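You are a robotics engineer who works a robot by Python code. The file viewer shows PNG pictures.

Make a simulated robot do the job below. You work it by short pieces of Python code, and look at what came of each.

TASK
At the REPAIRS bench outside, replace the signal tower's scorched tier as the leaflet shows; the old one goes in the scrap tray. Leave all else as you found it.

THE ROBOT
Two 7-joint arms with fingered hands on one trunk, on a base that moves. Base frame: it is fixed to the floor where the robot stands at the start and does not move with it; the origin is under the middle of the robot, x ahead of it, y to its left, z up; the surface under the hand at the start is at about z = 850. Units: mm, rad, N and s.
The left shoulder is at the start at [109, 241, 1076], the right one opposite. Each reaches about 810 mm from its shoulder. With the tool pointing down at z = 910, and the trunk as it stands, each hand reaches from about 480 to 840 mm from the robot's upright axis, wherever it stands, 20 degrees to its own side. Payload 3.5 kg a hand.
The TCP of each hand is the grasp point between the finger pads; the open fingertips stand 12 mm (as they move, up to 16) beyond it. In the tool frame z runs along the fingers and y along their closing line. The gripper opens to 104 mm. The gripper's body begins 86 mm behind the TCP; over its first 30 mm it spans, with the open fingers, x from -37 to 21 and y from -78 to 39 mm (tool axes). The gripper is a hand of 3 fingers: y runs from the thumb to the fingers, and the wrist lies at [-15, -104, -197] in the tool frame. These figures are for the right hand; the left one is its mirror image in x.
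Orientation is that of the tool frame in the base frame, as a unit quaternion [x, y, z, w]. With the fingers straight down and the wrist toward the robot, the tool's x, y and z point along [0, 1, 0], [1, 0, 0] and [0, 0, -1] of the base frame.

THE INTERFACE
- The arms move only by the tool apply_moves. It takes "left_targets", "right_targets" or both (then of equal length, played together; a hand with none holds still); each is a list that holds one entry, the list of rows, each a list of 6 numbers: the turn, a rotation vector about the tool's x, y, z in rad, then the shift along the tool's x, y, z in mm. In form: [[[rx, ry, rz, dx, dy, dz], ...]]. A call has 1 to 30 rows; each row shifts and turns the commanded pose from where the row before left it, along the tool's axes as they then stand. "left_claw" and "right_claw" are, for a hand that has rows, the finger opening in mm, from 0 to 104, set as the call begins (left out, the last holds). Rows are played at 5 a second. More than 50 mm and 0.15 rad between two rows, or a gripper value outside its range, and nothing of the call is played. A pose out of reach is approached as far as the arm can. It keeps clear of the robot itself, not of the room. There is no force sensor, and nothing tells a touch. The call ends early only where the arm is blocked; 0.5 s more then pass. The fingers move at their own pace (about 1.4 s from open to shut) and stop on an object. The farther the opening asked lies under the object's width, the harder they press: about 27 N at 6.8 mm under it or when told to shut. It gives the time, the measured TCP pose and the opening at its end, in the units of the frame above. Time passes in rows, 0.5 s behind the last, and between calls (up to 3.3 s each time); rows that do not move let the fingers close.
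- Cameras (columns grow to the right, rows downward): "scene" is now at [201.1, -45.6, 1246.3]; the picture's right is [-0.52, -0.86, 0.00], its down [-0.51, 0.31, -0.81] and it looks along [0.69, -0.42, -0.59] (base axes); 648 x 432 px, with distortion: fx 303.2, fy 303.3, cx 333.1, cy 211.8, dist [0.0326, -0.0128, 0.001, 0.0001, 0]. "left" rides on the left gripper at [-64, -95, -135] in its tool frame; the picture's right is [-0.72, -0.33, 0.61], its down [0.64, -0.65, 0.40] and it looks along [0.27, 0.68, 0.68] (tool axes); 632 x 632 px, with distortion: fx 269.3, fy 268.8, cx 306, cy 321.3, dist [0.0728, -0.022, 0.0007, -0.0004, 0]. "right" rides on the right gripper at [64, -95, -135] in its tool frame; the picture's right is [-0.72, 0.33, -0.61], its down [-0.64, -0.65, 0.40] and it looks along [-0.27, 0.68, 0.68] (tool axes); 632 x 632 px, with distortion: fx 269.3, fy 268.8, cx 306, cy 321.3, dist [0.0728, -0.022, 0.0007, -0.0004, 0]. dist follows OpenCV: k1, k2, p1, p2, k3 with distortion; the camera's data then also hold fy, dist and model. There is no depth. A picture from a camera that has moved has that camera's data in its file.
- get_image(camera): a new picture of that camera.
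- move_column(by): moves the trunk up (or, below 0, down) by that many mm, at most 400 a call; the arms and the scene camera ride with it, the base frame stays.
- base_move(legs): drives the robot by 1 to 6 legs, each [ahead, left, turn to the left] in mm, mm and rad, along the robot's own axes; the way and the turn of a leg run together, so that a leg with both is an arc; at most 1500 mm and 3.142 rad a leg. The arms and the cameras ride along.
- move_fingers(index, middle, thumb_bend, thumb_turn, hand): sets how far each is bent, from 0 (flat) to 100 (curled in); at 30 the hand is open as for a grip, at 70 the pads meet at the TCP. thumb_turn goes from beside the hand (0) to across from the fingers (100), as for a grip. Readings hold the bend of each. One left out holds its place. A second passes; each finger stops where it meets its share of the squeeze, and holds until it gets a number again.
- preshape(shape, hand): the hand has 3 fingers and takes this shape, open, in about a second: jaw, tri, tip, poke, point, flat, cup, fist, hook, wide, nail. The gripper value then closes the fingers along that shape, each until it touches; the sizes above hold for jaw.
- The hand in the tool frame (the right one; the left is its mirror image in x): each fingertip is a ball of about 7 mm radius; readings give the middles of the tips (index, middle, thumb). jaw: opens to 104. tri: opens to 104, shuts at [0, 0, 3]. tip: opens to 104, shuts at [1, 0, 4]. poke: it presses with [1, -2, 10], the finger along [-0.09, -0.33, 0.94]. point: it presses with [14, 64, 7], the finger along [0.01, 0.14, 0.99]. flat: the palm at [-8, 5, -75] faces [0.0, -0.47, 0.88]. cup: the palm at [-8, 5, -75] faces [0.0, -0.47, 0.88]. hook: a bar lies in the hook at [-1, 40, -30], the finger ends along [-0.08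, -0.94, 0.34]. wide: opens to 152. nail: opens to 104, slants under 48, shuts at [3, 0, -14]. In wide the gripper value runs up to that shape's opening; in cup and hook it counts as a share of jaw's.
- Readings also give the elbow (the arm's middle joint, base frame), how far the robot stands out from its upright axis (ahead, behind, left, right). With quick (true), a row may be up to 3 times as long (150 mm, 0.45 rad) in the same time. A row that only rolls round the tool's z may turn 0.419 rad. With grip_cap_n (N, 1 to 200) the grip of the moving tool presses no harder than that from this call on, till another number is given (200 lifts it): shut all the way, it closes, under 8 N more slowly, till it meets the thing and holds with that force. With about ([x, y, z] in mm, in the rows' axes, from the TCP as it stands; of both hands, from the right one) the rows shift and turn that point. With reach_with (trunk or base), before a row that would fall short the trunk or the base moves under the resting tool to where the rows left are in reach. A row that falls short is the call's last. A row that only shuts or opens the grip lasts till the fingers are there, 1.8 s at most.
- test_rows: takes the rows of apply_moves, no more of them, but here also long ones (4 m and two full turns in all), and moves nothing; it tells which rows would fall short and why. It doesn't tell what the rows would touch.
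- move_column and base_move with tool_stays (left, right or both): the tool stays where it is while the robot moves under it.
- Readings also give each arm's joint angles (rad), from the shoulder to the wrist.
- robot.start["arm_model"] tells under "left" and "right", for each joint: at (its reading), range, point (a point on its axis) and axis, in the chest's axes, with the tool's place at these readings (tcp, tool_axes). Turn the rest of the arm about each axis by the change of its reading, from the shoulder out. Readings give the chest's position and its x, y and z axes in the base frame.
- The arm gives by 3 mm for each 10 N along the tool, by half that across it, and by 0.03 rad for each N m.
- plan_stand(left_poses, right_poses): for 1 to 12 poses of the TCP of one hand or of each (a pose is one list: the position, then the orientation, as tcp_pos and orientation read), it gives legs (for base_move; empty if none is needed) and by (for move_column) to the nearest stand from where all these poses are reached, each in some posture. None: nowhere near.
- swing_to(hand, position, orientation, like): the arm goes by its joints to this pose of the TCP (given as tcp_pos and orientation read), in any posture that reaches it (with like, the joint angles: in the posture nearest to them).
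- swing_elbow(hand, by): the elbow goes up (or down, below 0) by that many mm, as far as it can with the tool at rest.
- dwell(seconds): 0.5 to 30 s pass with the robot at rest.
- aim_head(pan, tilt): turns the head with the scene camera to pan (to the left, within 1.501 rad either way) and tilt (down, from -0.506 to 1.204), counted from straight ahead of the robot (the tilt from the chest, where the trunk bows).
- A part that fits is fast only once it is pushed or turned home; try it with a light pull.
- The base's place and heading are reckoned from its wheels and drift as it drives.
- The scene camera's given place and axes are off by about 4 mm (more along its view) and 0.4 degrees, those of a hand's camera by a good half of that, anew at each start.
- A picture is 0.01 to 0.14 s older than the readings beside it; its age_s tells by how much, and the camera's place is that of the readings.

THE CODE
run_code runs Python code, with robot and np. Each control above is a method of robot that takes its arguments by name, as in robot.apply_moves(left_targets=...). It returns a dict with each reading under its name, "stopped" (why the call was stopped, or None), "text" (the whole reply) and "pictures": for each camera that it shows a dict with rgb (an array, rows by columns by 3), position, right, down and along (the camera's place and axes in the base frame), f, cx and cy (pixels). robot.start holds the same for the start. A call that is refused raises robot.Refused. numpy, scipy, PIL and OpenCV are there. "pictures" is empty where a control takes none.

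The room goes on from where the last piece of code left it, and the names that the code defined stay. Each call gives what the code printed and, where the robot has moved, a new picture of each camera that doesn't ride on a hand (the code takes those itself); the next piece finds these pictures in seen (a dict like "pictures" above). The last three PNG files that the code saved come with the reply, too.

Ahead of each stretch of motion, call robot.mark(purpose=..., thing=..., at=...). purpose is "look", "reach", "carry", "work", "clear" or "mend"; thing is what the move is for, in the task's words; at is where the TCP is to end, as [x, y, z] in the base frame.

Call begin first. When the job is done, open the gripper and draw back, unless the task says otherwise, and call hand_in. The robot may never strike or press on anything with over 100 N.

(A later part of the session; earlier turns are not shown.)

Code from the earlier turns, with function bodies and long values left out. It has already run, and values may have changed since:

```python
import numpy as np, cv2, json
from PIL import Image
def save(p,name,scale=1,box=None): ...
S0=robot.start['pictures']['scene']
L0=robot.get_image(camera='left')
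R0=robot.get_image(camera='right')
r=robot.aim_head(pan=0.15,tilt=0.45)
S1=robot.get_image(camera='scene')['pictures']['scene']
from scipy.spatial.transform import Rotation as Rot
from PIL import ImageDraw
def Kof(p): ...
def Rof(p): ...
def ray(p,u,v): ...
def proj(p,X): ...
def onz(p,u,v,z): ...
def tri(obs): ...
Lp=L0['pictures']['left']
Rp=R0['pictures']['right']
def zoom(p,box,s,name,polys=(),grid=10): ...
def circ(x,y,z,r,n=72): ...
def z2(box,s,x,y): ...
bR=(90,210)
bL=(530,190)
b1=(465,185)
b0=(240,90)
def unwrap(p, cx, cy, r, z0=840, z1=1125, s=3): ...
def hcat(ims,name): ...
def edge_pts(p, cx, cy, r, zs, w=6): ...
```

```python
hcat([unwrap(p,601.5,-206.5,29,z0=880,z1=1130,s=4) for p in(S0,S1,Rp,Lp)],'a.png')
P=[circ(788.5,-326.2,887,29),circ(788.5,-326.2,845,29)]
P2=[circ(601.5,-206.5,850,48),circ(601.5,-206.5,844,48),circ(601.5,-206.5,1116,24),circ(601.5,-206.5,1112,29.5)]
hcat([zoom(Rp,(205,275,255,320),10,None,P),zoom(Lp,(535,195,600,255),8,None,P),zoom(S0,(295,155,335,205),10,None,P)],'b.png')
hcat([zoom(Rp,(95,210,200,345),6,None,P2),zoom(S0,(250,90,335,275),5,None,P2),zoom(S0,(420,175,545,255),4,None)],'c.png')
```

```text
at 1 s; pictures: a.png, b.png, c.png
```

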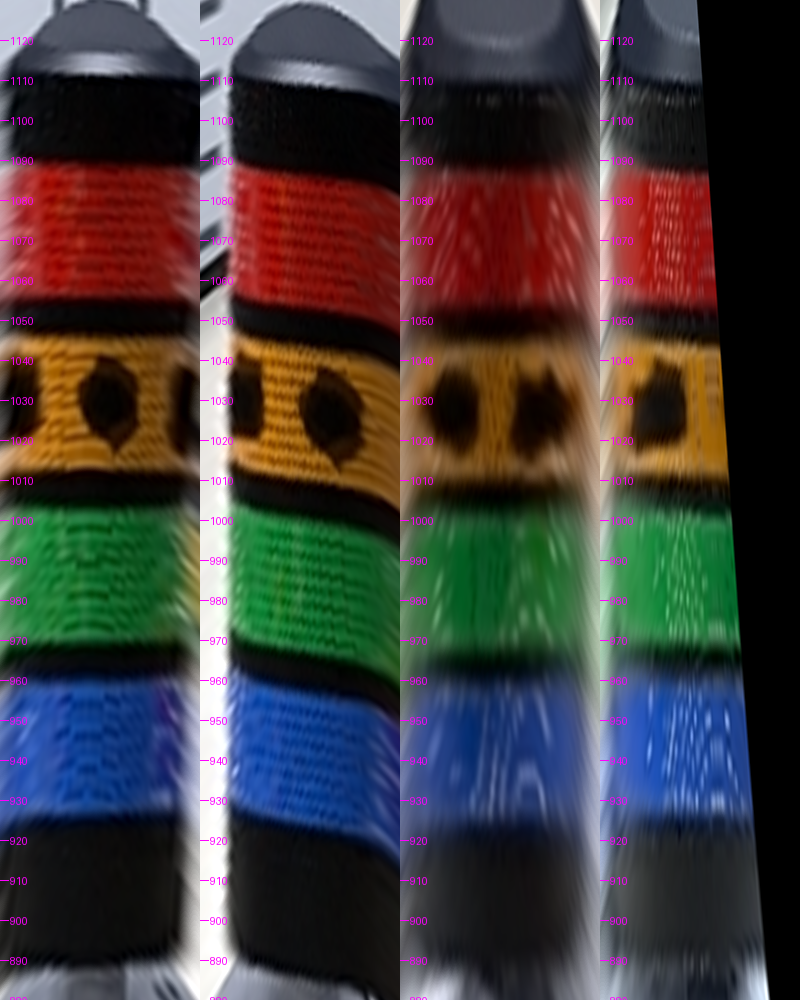

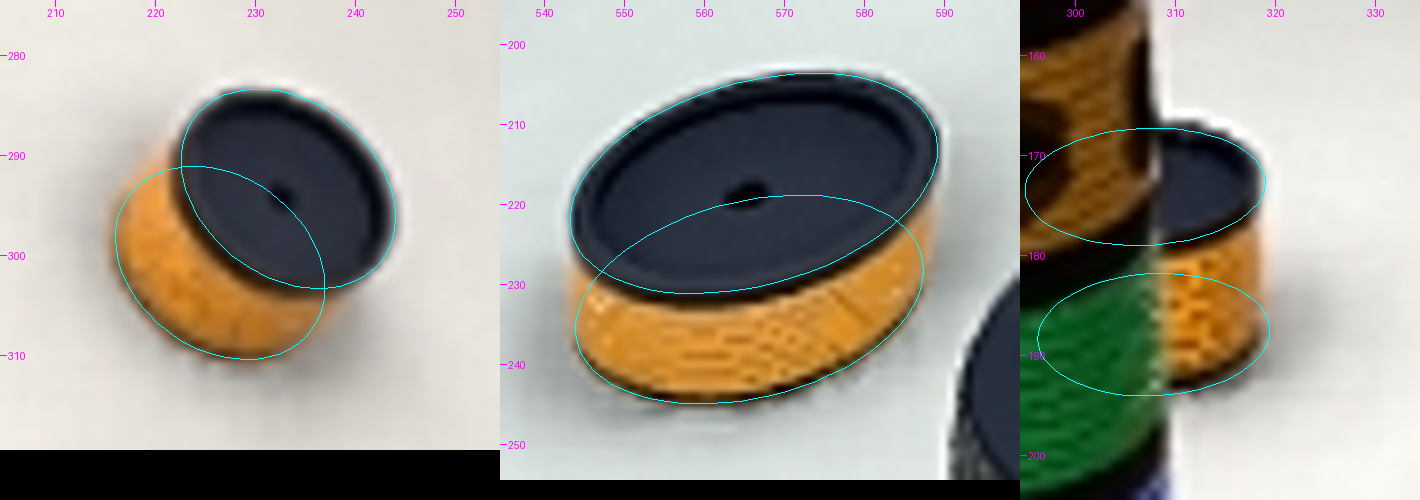

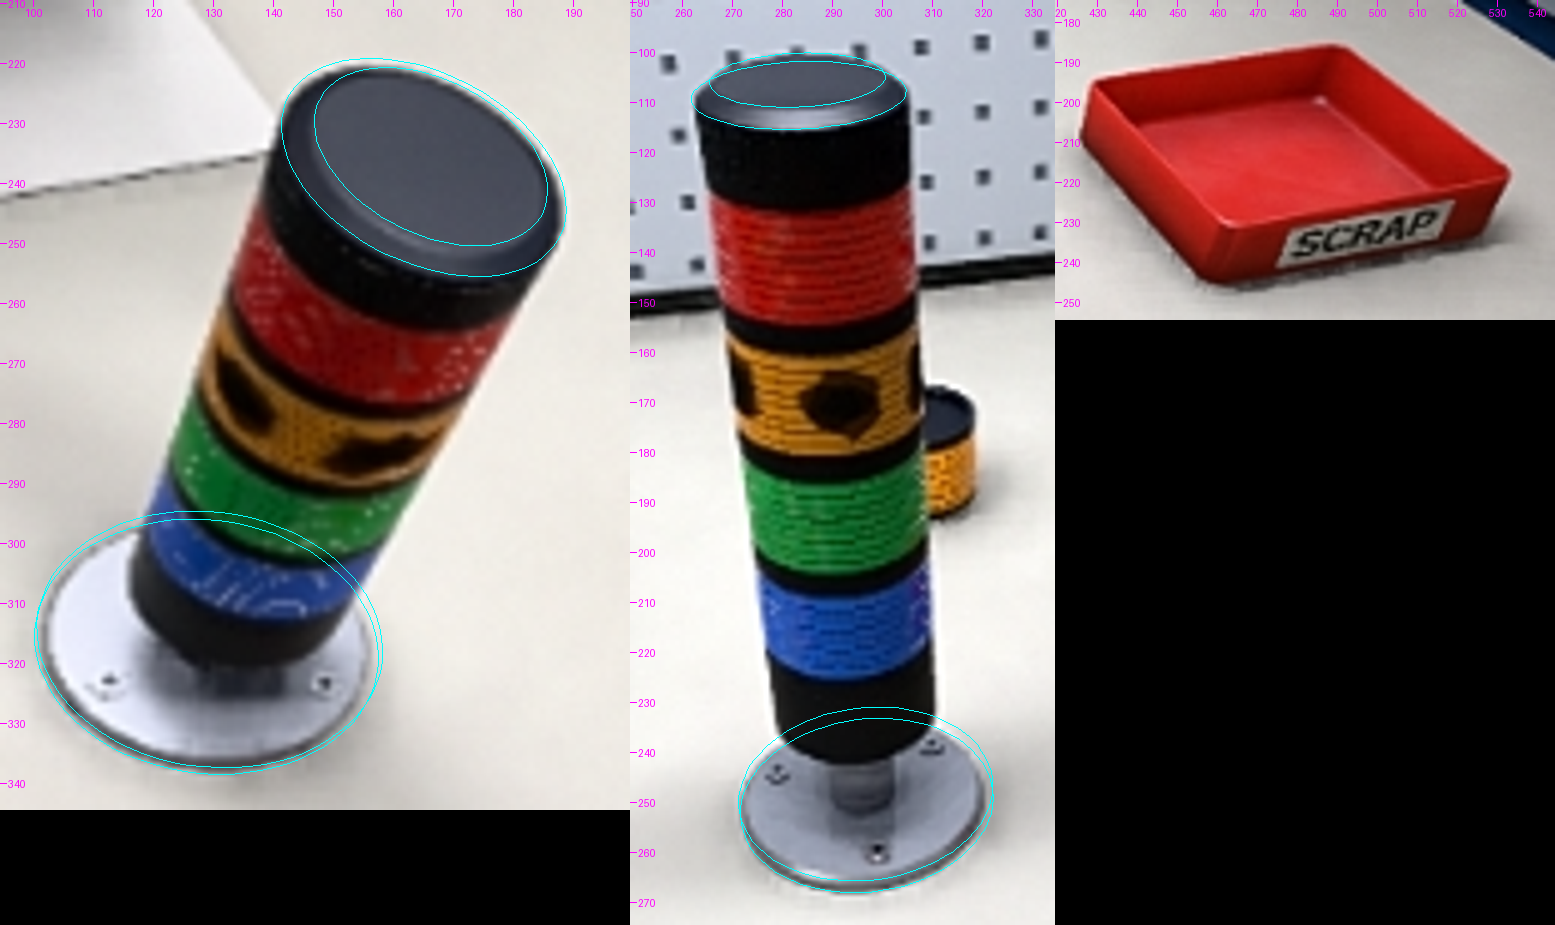

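```python
ZT=844
print('tray rim',[tri([(S0,*a),(Rp,*b)]) for a,b in [((428.5,195),(250,409)),((461,232),(198,456)),((533,218),(254,520))]])
print('tray rim onz',[onz(S0,u,v,880).round() for u,v in[(428.5,195),(461,232),(533,218),(490,186)]])
print('leaflet top right',tri([(S0,161.5,94.5),(S1,428,163),(Rp,153.5,136.5),(Lp,417,262)]))
print('leaflet bottom right',tri([(S0,194,288),(S1,389,338),(Rp,40,250),(Lp,494,402)]))
print('leaflet back',onz(S0,207,218,ZT).round(),'left bottom',onz(S1,207,269,ZT).round())
print('edge',[onz(S0,u,v,ZT).round() for u,v in[(10,427),(324,346),(640,272),(452,137)]])
AM=robot.start['arm_model']
def fk(side,q,full=False):
    m=AM[side];R=np.eye(3);t=np.zeros(3);pts=[]
    for i in range(7):
        p=np.array(m['point'][i]);a=np.array(m['axis'][i]);a/=np.linalg.norm(a)
        pts.append(R@p+t)
        Ri=Rot.from_rotvec(a*(q[i]-m['at'][i])).as_matrix()
        t=R@(p-Ri@p)+t;R=R@Ri
    P=R@np.array(m['tcp'])+t;RR=R@np.array(m['tool_axes']).T
    return (P,RR,pts) if full else (P,RR)
def ori(phi,th):
    f=np.radians(phi);t=np.radians(th)
    z=np.array([np.cos(t)*np.cos(f),np.cos(t)*np.sin(f),-np.sin(t)]);y=np.array([np.sin(f),-np.cos(f),0]);return np.c_[np.cross(y,z),y,z]
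def oriL(phi,th): # mirror: thumb on the right
    f=np.radians(phi);t=np.radians(th)
    z=np.array([np.cos(t)*np.cos(f),np.cos(t)*np.sin(f),-np.sin(t)]);y=-np.array([np.sin(f),-np.cos(f),0]);return np.c_[np.cross(y,z),y,z]
ST=dict(r)
def pose(side,st=None):
    st=st or ST; return np.array(st[side+'_tcp_pos'],float),Rot.from_quat(st[side+'_orientation']).as_matrix()
def rows_from(P0,R0,path):
    rows=[]
    for P,R in path:
        rows.append([*Rot.from_matrix(R0.T@R).as_rotvec(),*(R0.T@(np.array(P)-P0))]);P0,R0=np.array(P,float),R
    return [[float(v) for v in r_] for r_ in rows]
def test(side,path):
    o=robot.test_rows(**{side+'_targets':[rows_from(*pose(side),path)]}); return o['text']
TX,TY=601.5,-206.5
for phi in(-90,-110,-130,-150):
    print(phi,test('left',[((TX,TY,1190),oriL(phi,90)),((TX,TY,1108),oriL(phi,90))]))
for phi in(40,60,75):
    print(phi,test('right',[((TX,TY,1170),ori(phi,40)),((TX,TY,1030),ori(phi,40)),((788,-326,870),ori(phi,40))]))
```

```text
tray rim [(array([ 572.1, -516.6,  879.3]), [1.9, 1.9]), (array([ 445.5, -469. ,  885.2]), [2.0, 2.0]), (array([ 406.7, -627.7,  881. ]), [0.9, 0.9])]
tray rim onz [array([ 573., -515.,  880.]), array([ 451., -474.,  880.]), array([ 408., -629.,  880.]), array([ 528., -662.,  880.])]
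leaflet top right (array([ 745.6,  -72.1, 1112. ]), [3.0, 1.4, 1.9, 1.5])
leaflet bottom right (array([606. , -22.3, 843.7]), [2.0, 3.8, 2.2, 0.1])
leaflet back [792. -82. 844.] left bottom [738. 382. 844.]
edge [array([508., 196., 844.]), array([ 406., -155.,  844.]), array([ 244., -694.,  844.]), array([ 827., -887.,  844.])]
-90 left hand would fall short: row 1, 2 (row 1: the arm is stretched; short by 243.0 mm and 0.0 rad; no clear posture reaches the last pose from here; it does with the base 71.0 mm ahead and -71.0 to the left; it does with the tool turned by [-0.367, -0.367, 0.0] rad about the base axes; with reach_with the robot looks for a place from which the rows are in reach)
left fingertips at the last pose, as now bent (base frame): [[660.0, -213.0, 1106.0], [661.0, -196.0, 1105.0], [543.0, -207.0, 1107.0]]
-110 left hand would fall short: row 1, 2 (row 1: the arm is stretched; short by 231.0 mm and 0.262 rad; no clear posture reaches the last pose from here; it does with the base 71.0 mm ahead and -71.0 to the left; it does with the tool turned by [-0.175, -0.489, 0.0] rad about the base axes; with reach_with the robot looks for a place from which the rows are in reach)
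left fingertips at the last pose, as now bent (base frame): [[654.0, -233.0, 1105.0], [661.0, -217.0, 1105.0], [546.0, -187.0, 1107.0]]
-130 left hand would fall short: row 1, 2 (row 1: the arm is stretched; short by 219.0 mm and 0.524 rad; no clear posture reaches the last pose from here; it does with the base 100.0 mm ahead and 0.0 to the left; it does with the tool turned by [0.052, -0.524, 0.0] rad about the base axes; with reach_with the robot looks for a place from which the rows are in reach)
left fingertips at the last pose, as now bent (base frame): [[642.0, -249.0, 1105.0], [654.0, -237.0, 1104.0], [556.0, -169.0, 1107.0]]
-150 left hand would fall short: row 1, 2 (row 1: the arm is stretched; short by 198.0 mm and 0.716 rad; no clear posture reaches the last pose from here; it does with the base 71.0 mm ahead and -71.0 to the left; it does with the tool turned by [-0.14, -0.506, 0.0] rad about the base axes; with reach_with the robot looks for a place from which the rows are in reach)
left fingertips at the last pose, as now bent (base frame): [[625.0, -260.0, 1105.0], [641.0, -253.0, 1104.0], [572.0, -156.0, 1107.0]]
40 every row is in reach
right fingertips at the last pose, as now bent (base frame): [[830.0, -366.0, 874.0], [823.0, -373.0, 860.0], [751.0, -279.0, 870.0]]
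60 every row is in reach
right fingertips at the last pose, as now bent (base frame): [[842.0, -349.0, 874.0], [837.0, -358.0, 860.0], [738.0, -295.0, 870.0]]
75 right hand would fall short: row 3 (row 3: joint 1, 5 at its end (1 is at the shoulder); short by 55.0 mm and 0.0 rad; the last pose is in reach with the trunk moved by -100.0 mm; with reach_with the robot looks for a place from which the rows are in reach)
right fingertips at the last pose, as now bent (base frame): [[846.0, -335.0, 874.0], [844.0, -345.0, 860.0], [732.0, -309.0, 870.0]]
at 1 s; pictures: scene
```

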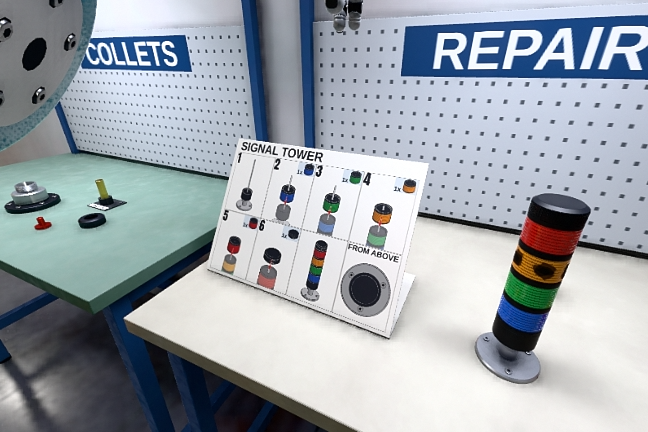

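```python
from scipy.spatial.transform import Slerp
from scipy.ndimage import gaussian_filter1d
CMD={s:pose(s) for s in('left','right')}
def plan(P0,R0,wps,v=40,w=0.12,blend=30,n=None,ease=True):
    Ps=[np.array(P0,float)]+[np.array(p,float) for p,_ in wps];Rs=[R0]+[R for _,R in wps]
    seg=[max(np.linalg.norm(Ps[i+1]-Ps[i])/v,Rot.from_matrix(Rs[i].T@Rs[i+1]).magnitude()/w,1e-3) for i in range(len(wps))]
    T=np.r_[0,np.cumsum(seg)]
    # dense path with rounded corners
    ts=np.linspace(0,T[-1],1500)
    P=np.c_[[np.interp(ts,T,[p[k] for p in Ps]) for k in range(3)]].T
    for i in range(1,len(Ps)-1):
        la=np.linalg.norm(Ps[i]-Ps[i-1]);lb=np.linalg.norm(Ps[i+1]-Ps[i])
        if la<1e-3 or lb<1e-3 or blend<=0: continue
        a=min(blend,la*.45)/la;b=min(blend,lb*.45)/lb
        t0=T[i]-a*seg[i-1];t1=T[i]+b*seg[i];m=(ts>t0)&(ts<t1);u=((ts[m]-t0)/(t1-t0))[:,None]
        P[m]=(1-u)**2*(Ps[i]+a*(Ps[i-1]-Ps[i]))+2*u*(1-u)*Ps[i]+u**2*(Ps[i]+b*(Ps[i+1]-Ps[i]))
    sl=Slerp(T,Rot.from_matrix(Rs))
    N=n or int(np.ceil(T[-1]+(1.6 if ease and T[-1]>2 else 0)))
    sp=np.ones(N)
    if ease and N>=4: sp[[0,-1]]=.4; sp[[1,-2]]=.8
    tt=np.cumsum(sp)/sp.sum()*T[-1];tt=np.minimum(tt,T[-1])
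    return [(np.array([np.interp(t,ts,P[:,k]) for k in range(3)]),sl(t).as_matrix()) for t in tt]
def show(st,sides=('left','right')):
    for s in sides:
        P,R=pose(s,st);c=CMD[s]
        print(s,'tcp',P,'err',(P-c[0]).round(1),'rot err',np.degrees(Rot.from_matrix(R@c[1].T).as_rotvec()).round(2),'w',st[s+'_width'],'tips',st[s+'_fingertips'],'q',st[s+'_joint angles'],'elbow',st[s+'_elbow'])
    print('t',st['time_s'],'stopped',st['stopped'],'chest',st['chest position'])
def run(left=None,right=None,**kw):
    global ST
    N=max(len(left or []),len(right or []));a={}
    for s,p in(('left',left),('right',right)):
        if p:
            p=list(p)+[p[-1]]*(N-len(p));a[s+'_targets']=[rows_from(*CMD[s],p)]
    st=robot.apply_moves(**a,**kw);ST=st
    for s,p in(('left',left),('right',right)):
        if p: CMD[s]=(np.array(p[-1][0],float),p[-1][1])
    show(st,[s for s,p in(('left',left),('right',right)) if p])
    if st['stopped'] or 'short' in st['text']: print(st['text'])
    return st
def to(side,wps,**kw): return plan(*CMD[side],wps,**kw)
def pic(c): return robot.get_image(camera=c)['pictures'][c]
D90=ori(90,90);RT=ori(50,55)
print(test('right',[((TX,TY,1170),D90),((TX,TY,1108),D90),((TX,TY,1160),D90),((560,-350,1140),D90),((560,-350,860),D90),((560,-350,1000),ori(70,70)),((570,-260,1150),RT),((TX,TY,1035),RT),((TX,TY,1160),RT),((490,-570,1000),ori(20,60)),((490,-570,900),ori(20,60)),((700,-400,960),RT),((788,-326,872),RT),((TX,TY,1160),RT)]))
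for phi,th in((-78,35),(-70,35),(-60,30),(-78,45)):
    RLo=oriL(phi,th)
    print(phi,th,test('left',[((570,-100,1180),RLo),((TX,TY,1075),RLo),((TX,TY,1150),RLo),((560,0,1180),RLo)]))
```

```text
every row is in reach
right fingertips at the last pose, as now bent (base frame): [[650.0, -238.0, 1162.0], [642.0, -249.0, 1151.0], [557.0, -167.0, 1159.0]]
-78 35 every row is in reach
left fingertips at the last pose, as now bent (base frame): [[618.0, 5.0, 1184.0], [617.0, 14.0, 1169.0], [503.0, -15.0, 1180.0]]
-70 35 every row is in reach
left fingertips at the last pose, as now bent (base frame): [[617.0, 14.0, 1184.0], [615.0, 22.0, 1169.0], [505.0, -23.0, 1180.0]]
-60 30 every row is in reach
left fingertips at the last pose, as now bent (base frame): [[613.0, 23.0, 1184.0], [610.0, 30.0, 1169.0], [510.0, -32.0, 1180.0]]
-78 45 every row is in reach
left fingertips at the last pose, as now bent (base frame): [[618.0, 5.0, 1183.0], [617.0, 16.0, 1170.0], [503.0, -14.0, 1179.0]]
at 1 s; pictures: scene
```

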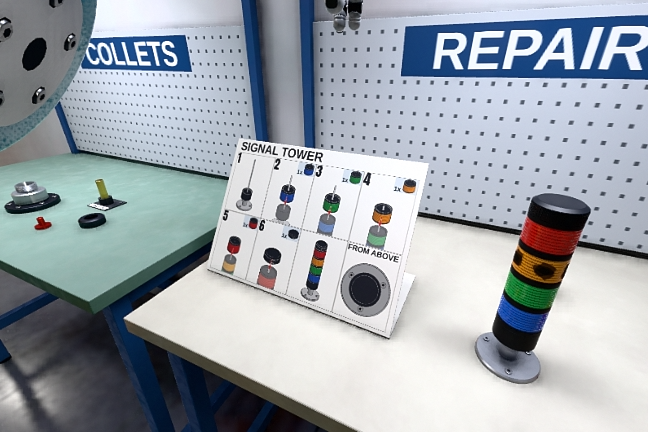

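```python
robot.mark(purpose="reach",thing="signal tower's cap",at=[TX,TY,1140])
ST=robot.aim_head(pan=-0.56,tilt=0.5)
st=run(right=to('right',[((TX-8,TY-8,1205),D90),((TX,TY,1140),D90)],blend=50),right_claw=82)
R1=pic('right');S2=pic('scene');L1=pic('left')
TW=lambda x=TX,y=TY:[circ(x,y,1114,24),circ(x,y,1109,29.5),circ(x,y,1053,29),circ(x,y,850,46)]
zoom(R1,(0,0,632,632),1.8,'a.png',TW(),grid=50)
```

```text
right tcp [ 601.  -206.  1140.4] err [-0.5  0.5  0.4] rot err [-0.  0.  0.] w 80.7 tips [[5.9, 47.9, 3.6], [-10.9, 47.0, 4.2], [-0.6, -48.6, 2.5]] q [-0.468, 2.522, 1.166, 1.475, 1.77, -1.309, 0.796] elbow [290.6, -394.4, 1265.7]
t 5.3 stopped None chest [88.9, -0.2, 1080.4]
at 5 s; pictures: scene, a.png
```

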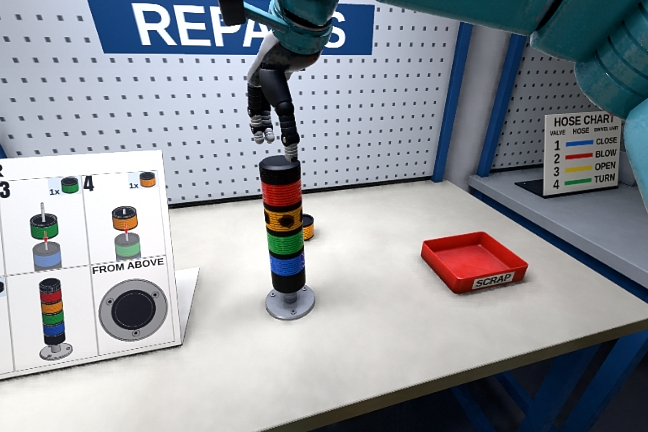

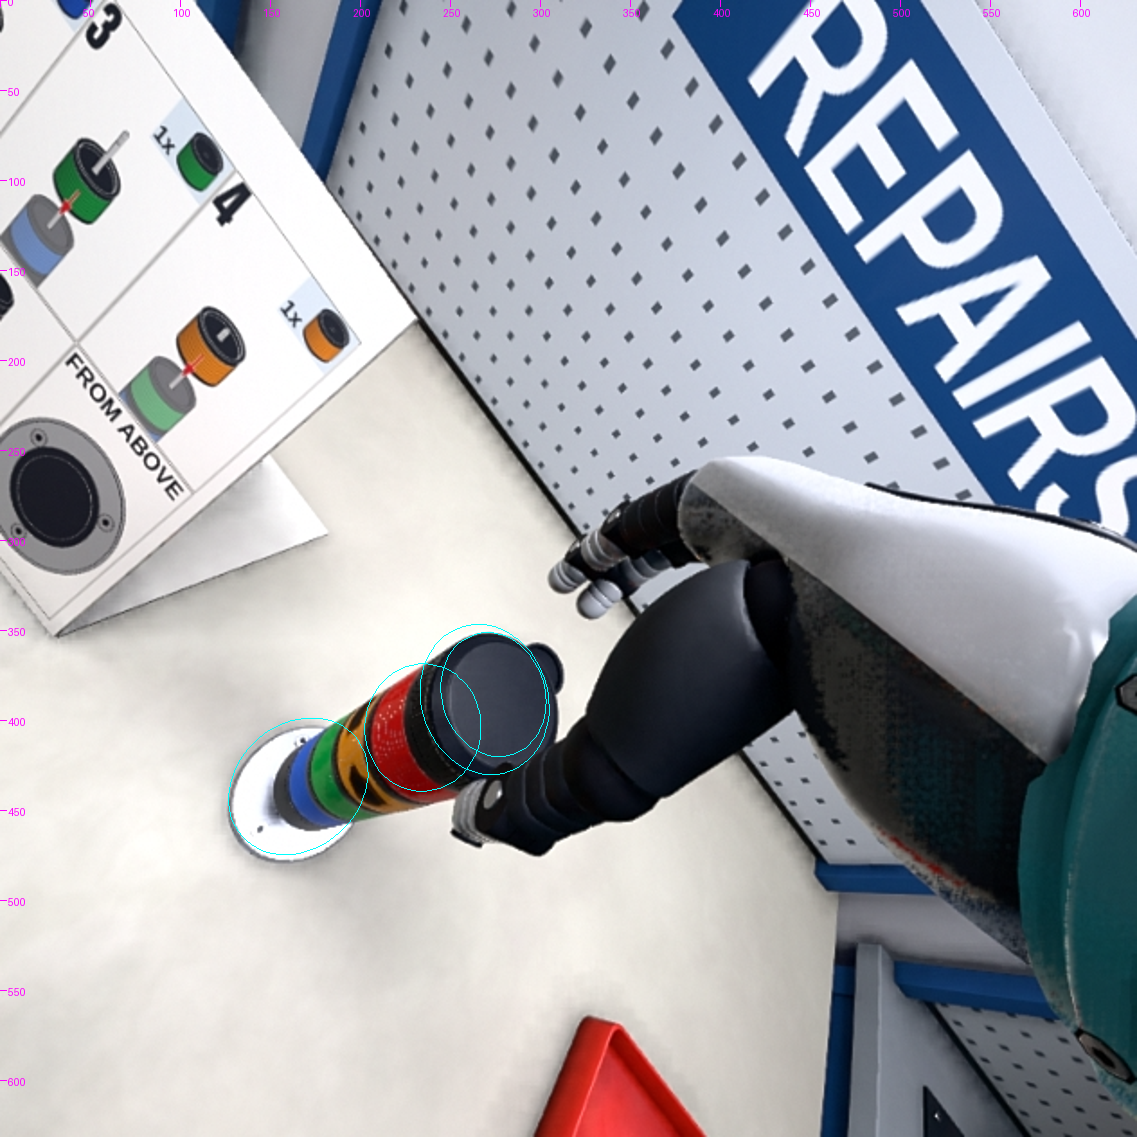

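```python
def tips(side,st=None):
    st=st or ST;P,R=pose(side,st);return P+np.array(st[side+'_fingertips'])@R.T
def ballring(p,C,r=7):
    d=C-p['position'];d/=np.linalg.norm(d);a=np.cross(d,[0,0,1.]);a/=np.linalg.norm(a);b=np.cross(d,a);t=np.linspace(0,2*np.pi,30)[:,None]
    return C+r*(np.cos(t)*a+np.sin(t)*b)
print({k:v for k,v in R1.items() if k!='rgb'},ST['right_orientation'])
P,R=pose('right');print(R.T@(R1['position']-P),(Rof(R1)@R).round(4))
P0_,R0_=pose('right',robot.start);print(R0_.T@(Rp['position']-P0_),(Rof(Rp)@R0_).round(4))
B=[ballring(R1,c) for c in tips('right')]
zoom(R1,(200,290,370,490),6,'a.png',B+TW()[:2])
zoom(S2,(230,90,330,220),8,'b.png',[ballring(S2,c) for c in tips('right')]+TW())
zoom(L1,(480,60,632,300),5,'c.png',[ballring(L1,c) for c in tips('right')]+TW())
```

```text
{'position': array([ 506.8, -142.4, 1274. ]), 'right': array([ 0.3257, -0.7191,  0.6139]), 'down': array([-0.6531, -0.6406, -0.4038]), 'along': array([ 0.6836, -0.2694, -0.6783]), 'f': 269.3, 'cx': 306.0, 'cy': 321.3, 'fy': 268.8, 'dist': array([ 0.0728, -0.022 ,  0.0007, -0.0004,  0.    ]), 'model': 'radial', 'age_s': 0.036} [0.707, 0.707, 0.0, 0.0]
[  63.6  -94.2 -133.6] [[-0.7191  0.3257 -0.6139]
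 [-0.6406 -0.6531  0.4038]
 [-0.2694  0.6836  0.6783]]
[  64.8  -94.1 -134.8] [[-0.7198  0.3248 -0.6134]
 [-0.6398 -0.6531  0.405 ]
 [-0.2692  0.6841  0.6779]]
at 5 s; pictures: a.png, b.png, c.png
```

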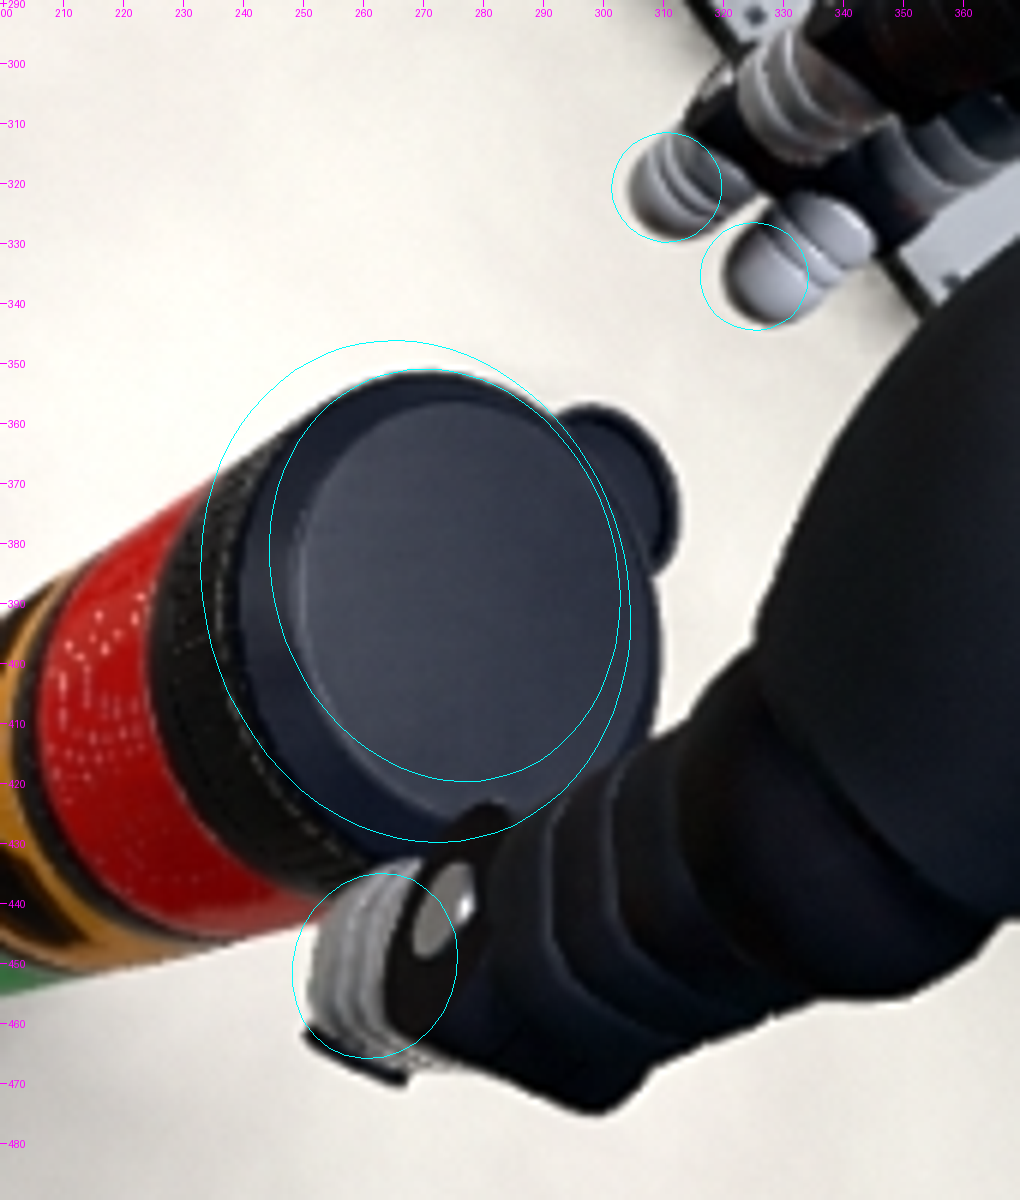

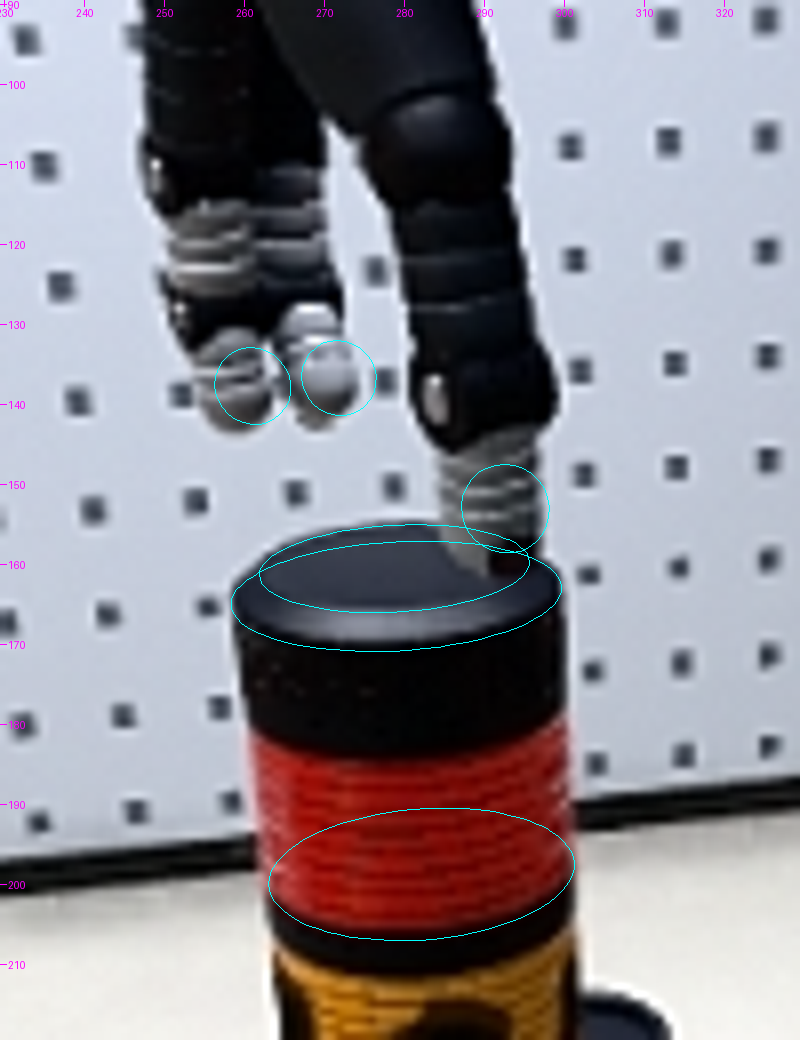

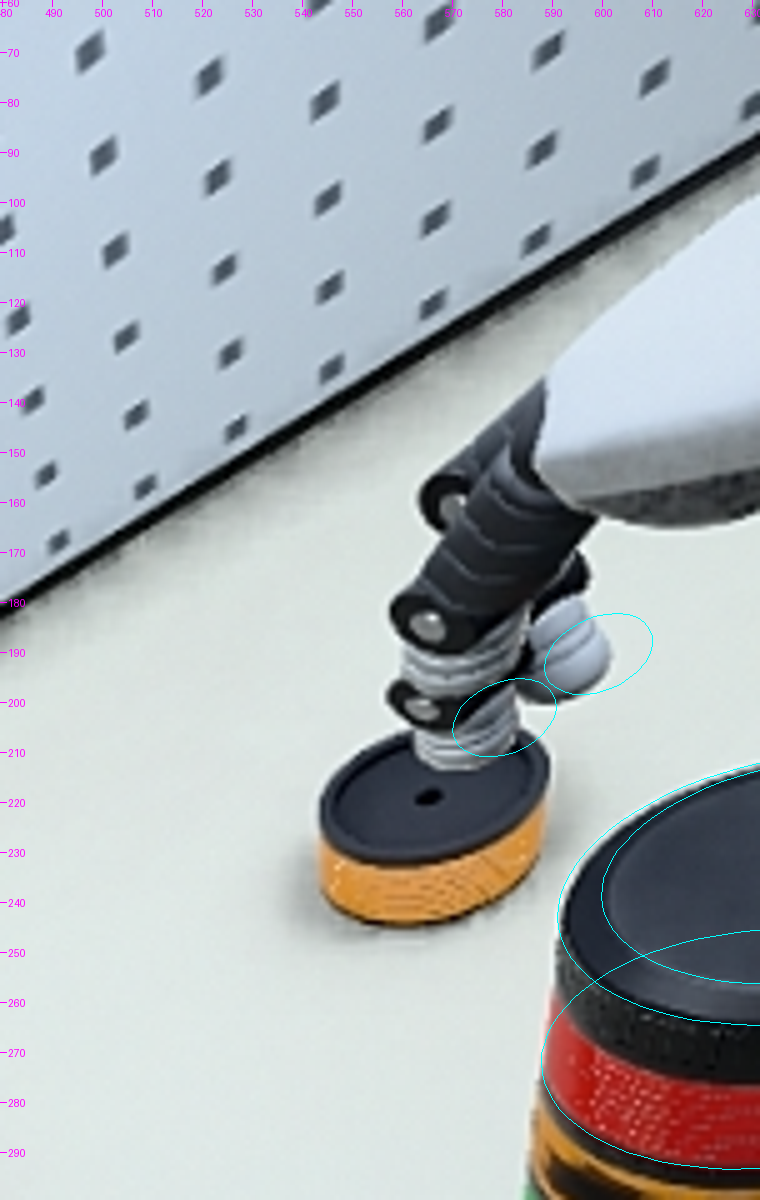

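```python
CAPG=np.array([598.5,-207.8,1107.5])
robot.mark(purpose="reach",thing="signal tower's cap",at=CAPG.tolist())
st=run(right=to('right',[(CAPG,D90)],v=12))
st=run(right=[(CAPG,D90)],right_claw=40)
R2=pic('right');S3=pic('scene');STg=st
hcat([zoom(R2,(220,280,390,480),5,None),zoom(S3,(240,120,320,220),8,None)],'a.png')
```

```text
right tcp [ 598.3 -208.1 1107. ] err [-0.2 -0.3 -0.5] rot err [-0. -0.  0.] w 80.7 tips [[5.9, 47.9, 3.6], [-10.9, 47.0, 4.2], [-0.6, -48.6, 2.5]] q [-0.483, 2.477, 1.129, 1.587, 1.723, -1.248, 0.864] elbow [287.2, -404.7, 1254.5]
t 6.6 stopped None chest [88.8, -0.3, 1080.4]
right tcp [ 597.4 -208.  1108.8] err [-1.1 -0.2  1.3] rot err [-0.    0.   -0.08] w 45.6 tips [[6.1, 31.8, 3.3], [-12.5, 31.2, 4.2], [-0.8, -33.1, 3.5]] q [-0.483, 2.478, 1.129, 1.587, 1.724, -1.251, 0.866] elbow [287.8, -406.8, 1257.2]
t 8.1 stopped None chest [88.4, -0.3, 1080.4]
at 8 s; pictures: scene, a.png
```

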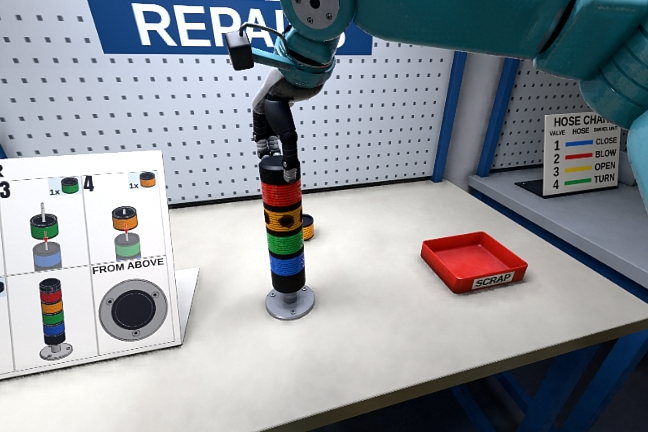

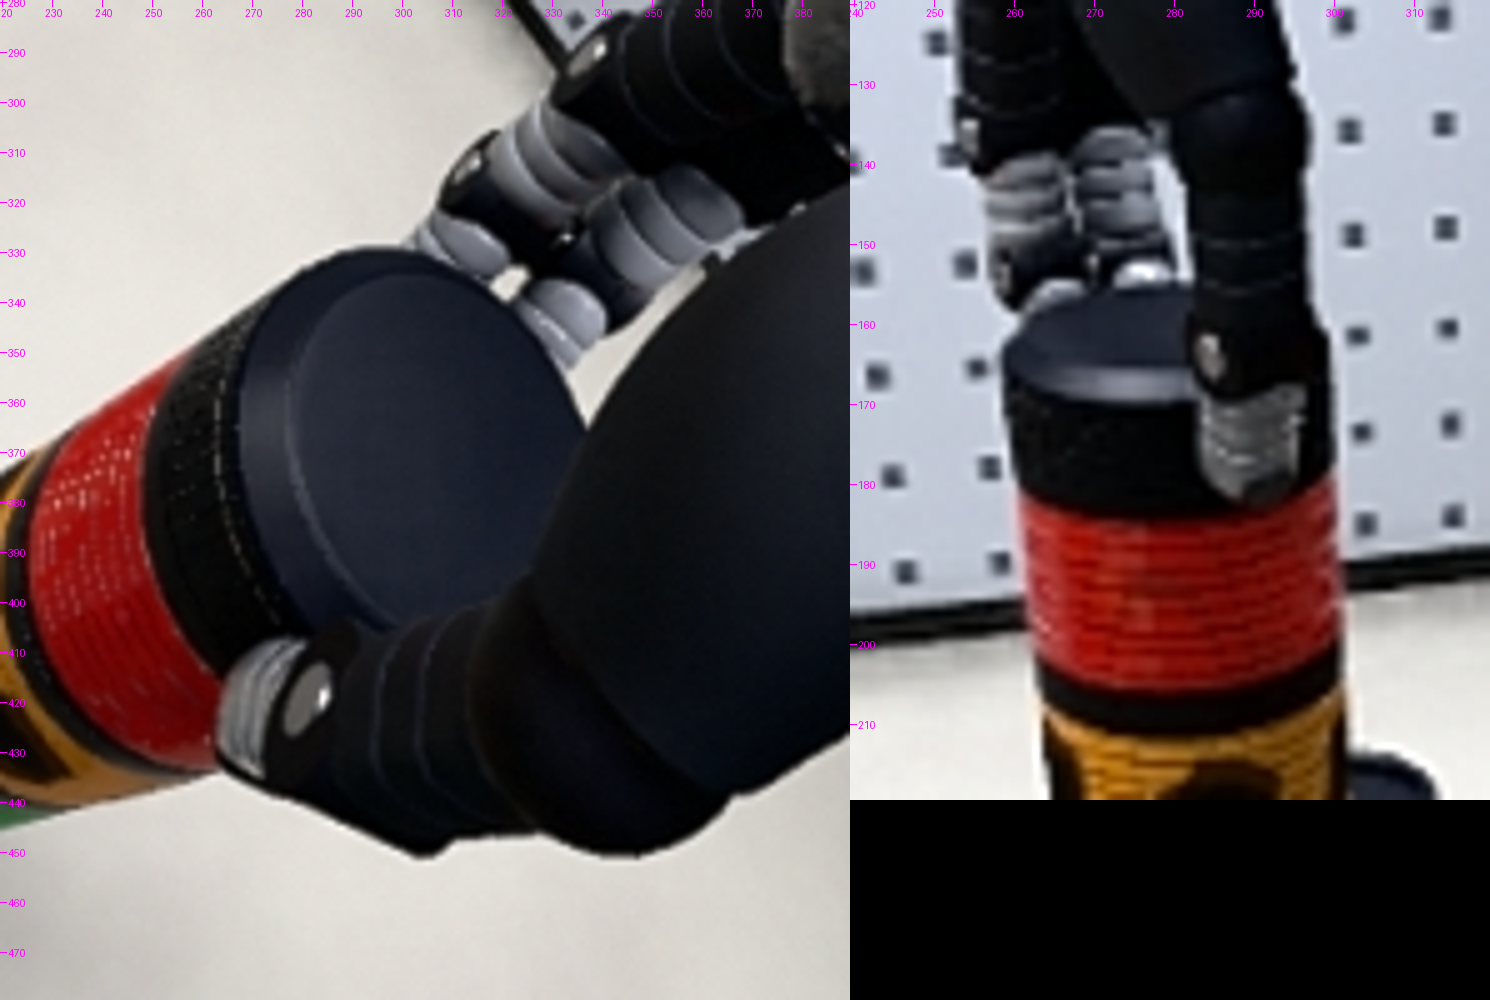

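```python
robot.mark(purpose="work",thing="signal tower's cap",at=(CAPG+[0,0,9]).tolist())
st=run(right=[(CAPG+[0,0,d],D90) for d in(2,4.5,7,9)])
R3=pic('right');S4=pic('scene')
hcat([zoom(R3,(220,280,390,480),5,None),zoom(S4,(240,120,330,330),4.7,None,TW())],'a.png')
```

```text
right tcp [ 597.8 -207.1 1109.6] err [-0.7  0.7 -6.9] rot err [-0.24  0.57  0.  ] w 45.1 tips [[6.4, 30.8, 4.2], [-11.1, 31.4, 4.3], [0.0, -33.2, 3.1]] q [-0.48, 2.484, 1.129, 1.574, 1.735, -1.26, 0.853] elbow [288.2, -405.7, 1256.3]
t 9.1 stopped None chest [90.7, 0.5, 1079.6]
at 9 s; pictures: scene, a.png
```

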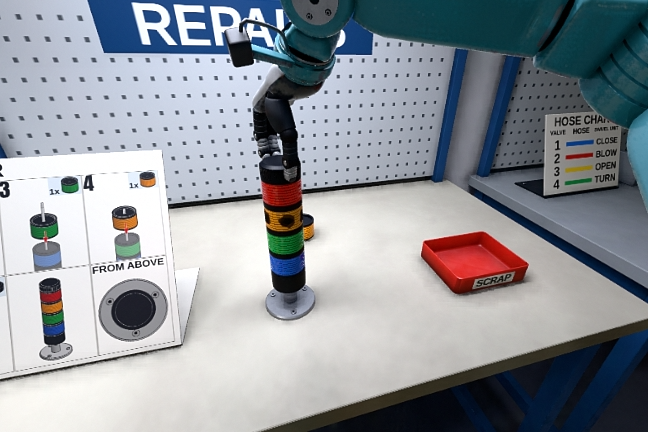

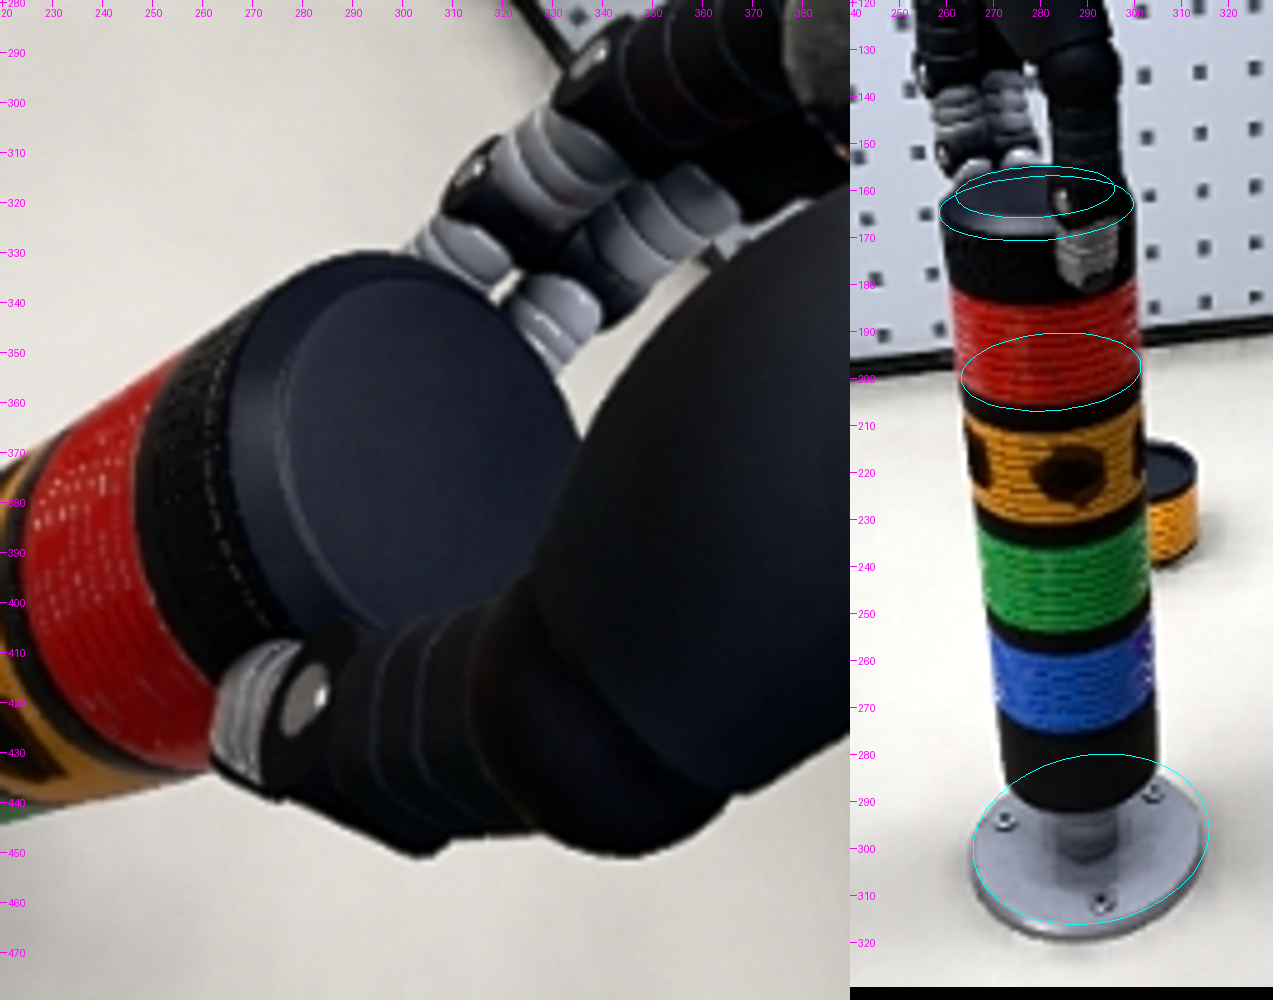

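```python
A,_=tri([(S0,161.5,94.5),(S1,428,163),(Rp,153.5,136.5),(Lp,417,262)])
def rect(p,corners,s=5):
    # corners: TL,TR,BR,BL px
    und=np.array([cv2.undistortPoints(np.array([[c]],float),Kof(p),np.array(p['dist'],float))[0,0] for c in corners],np.float32)
    W,H=int(425*s),int(305*s)
    Hm=cv2.getPerspectiveTransform(np.float32([[0,0],[W,0],[W,H],[0,H]]),und)
    g=np.stack(np.meshgrid(np.arange(W),np.arange(H)),-1).reshape(-1,2);h=np.c_[g,np.ones(len(g))]@Hm.T;h/=h[:,2:]
    uv=proj(p,p['position']+100*h@Rof(p)).astype(np.float32).reshape(H,W,2)
    return Image.fromarray(cv2.remap(p['rgb'],uv[...,0],uv[...,1],cv2.INTER_LANCZOS4))
rect(S1,[(239,138.5),(428,163),(389,338),(207,269)],3.2).save('a.png')
L2=pic('left')
hcat([zoom(L2,(300,370,400,445),9,None),zoom(S1,(250,220,305,295),9,None)],'b.png')
```

```text
at 9 s; pictures: a.png, b.png
```

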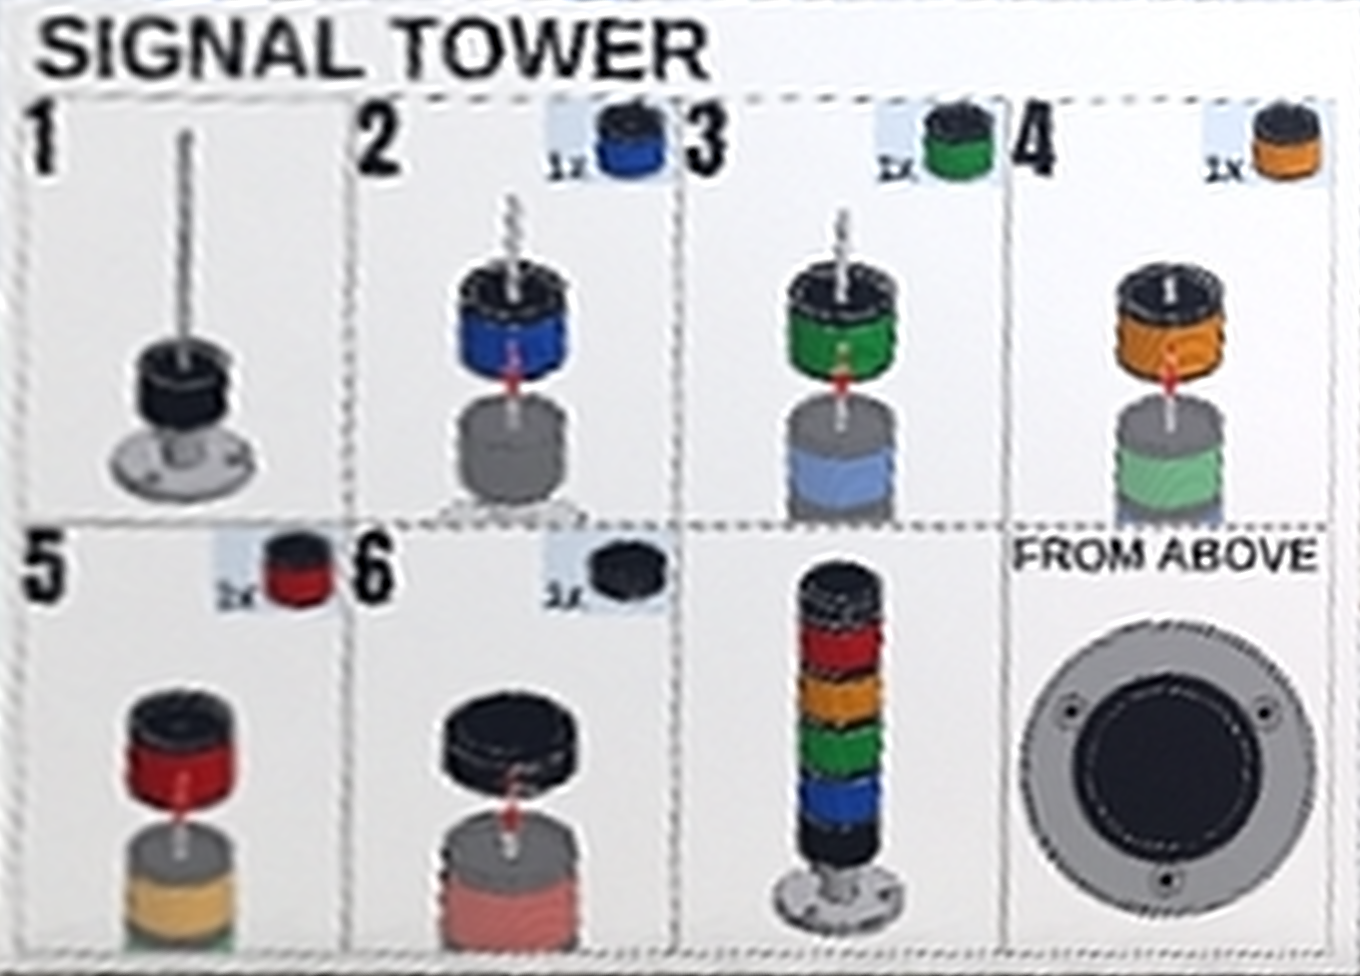

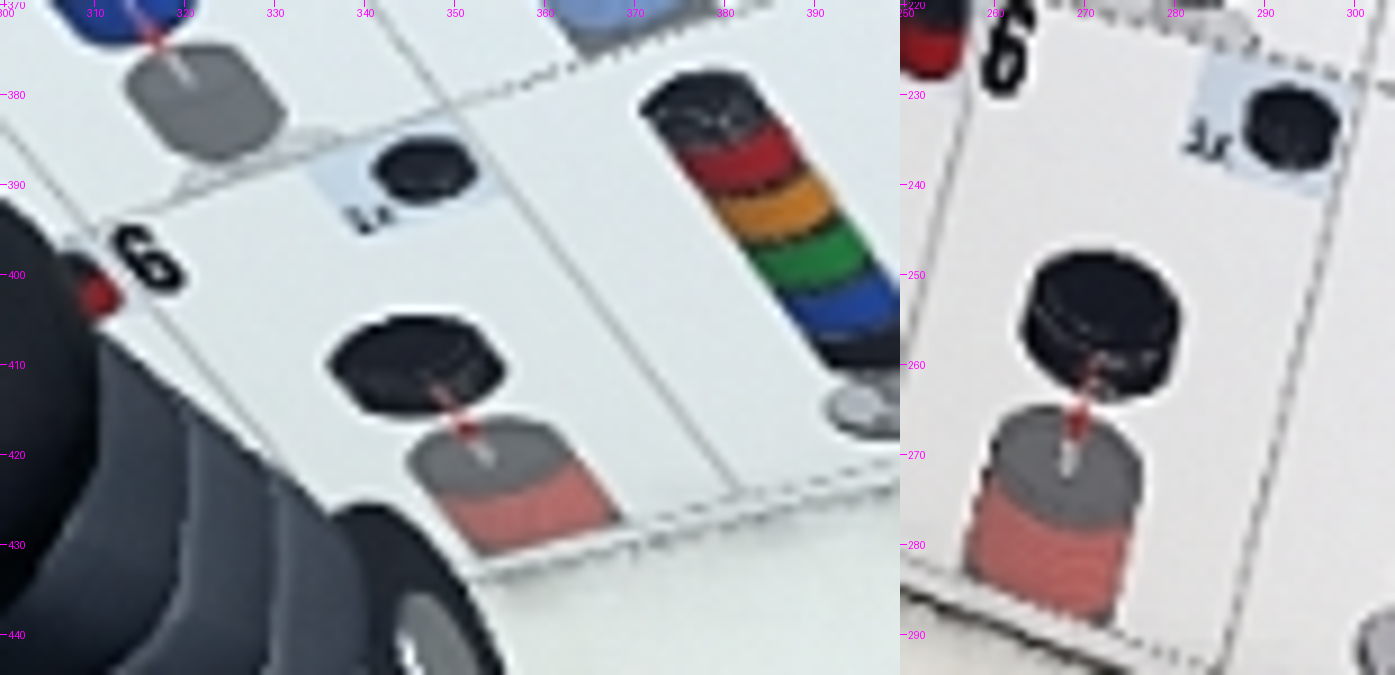

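```python
robot.mark(purpose="work",thing="signal tower's cap",at=(CAPG+[0,0,13]).tolist())
st=run(right=[(CAPG+[0,0,d],D90) for d in(11,13)],right_claw=0)
R3=pic('right');S4=pic('scene')
hcat([zoom(R3,(220,280,390,480),5,None),zoom(S4,(240,120,320,220),8,None)],'a.png')
```

```text
right tcp [ 597.5 -207.6 1110. ] err [ -1.    0.2 -10.5] rot err [-0.32  0.65 -0.16] w 43.3 tips [[7.3, 31.6, 3.9], [-11.1, 31.4, 4.3], [0.4, -32.9, 3.1]] q [-0.478, 2.485, 1.129, 1.573, 1.738, -1.264, 0.853] elbow [288.2, -405.7, 1256.3]
t 9.8 stopped None chest [91.2, 0.1, 1079.6]
at 10 s; pictures: scene, a.png
```

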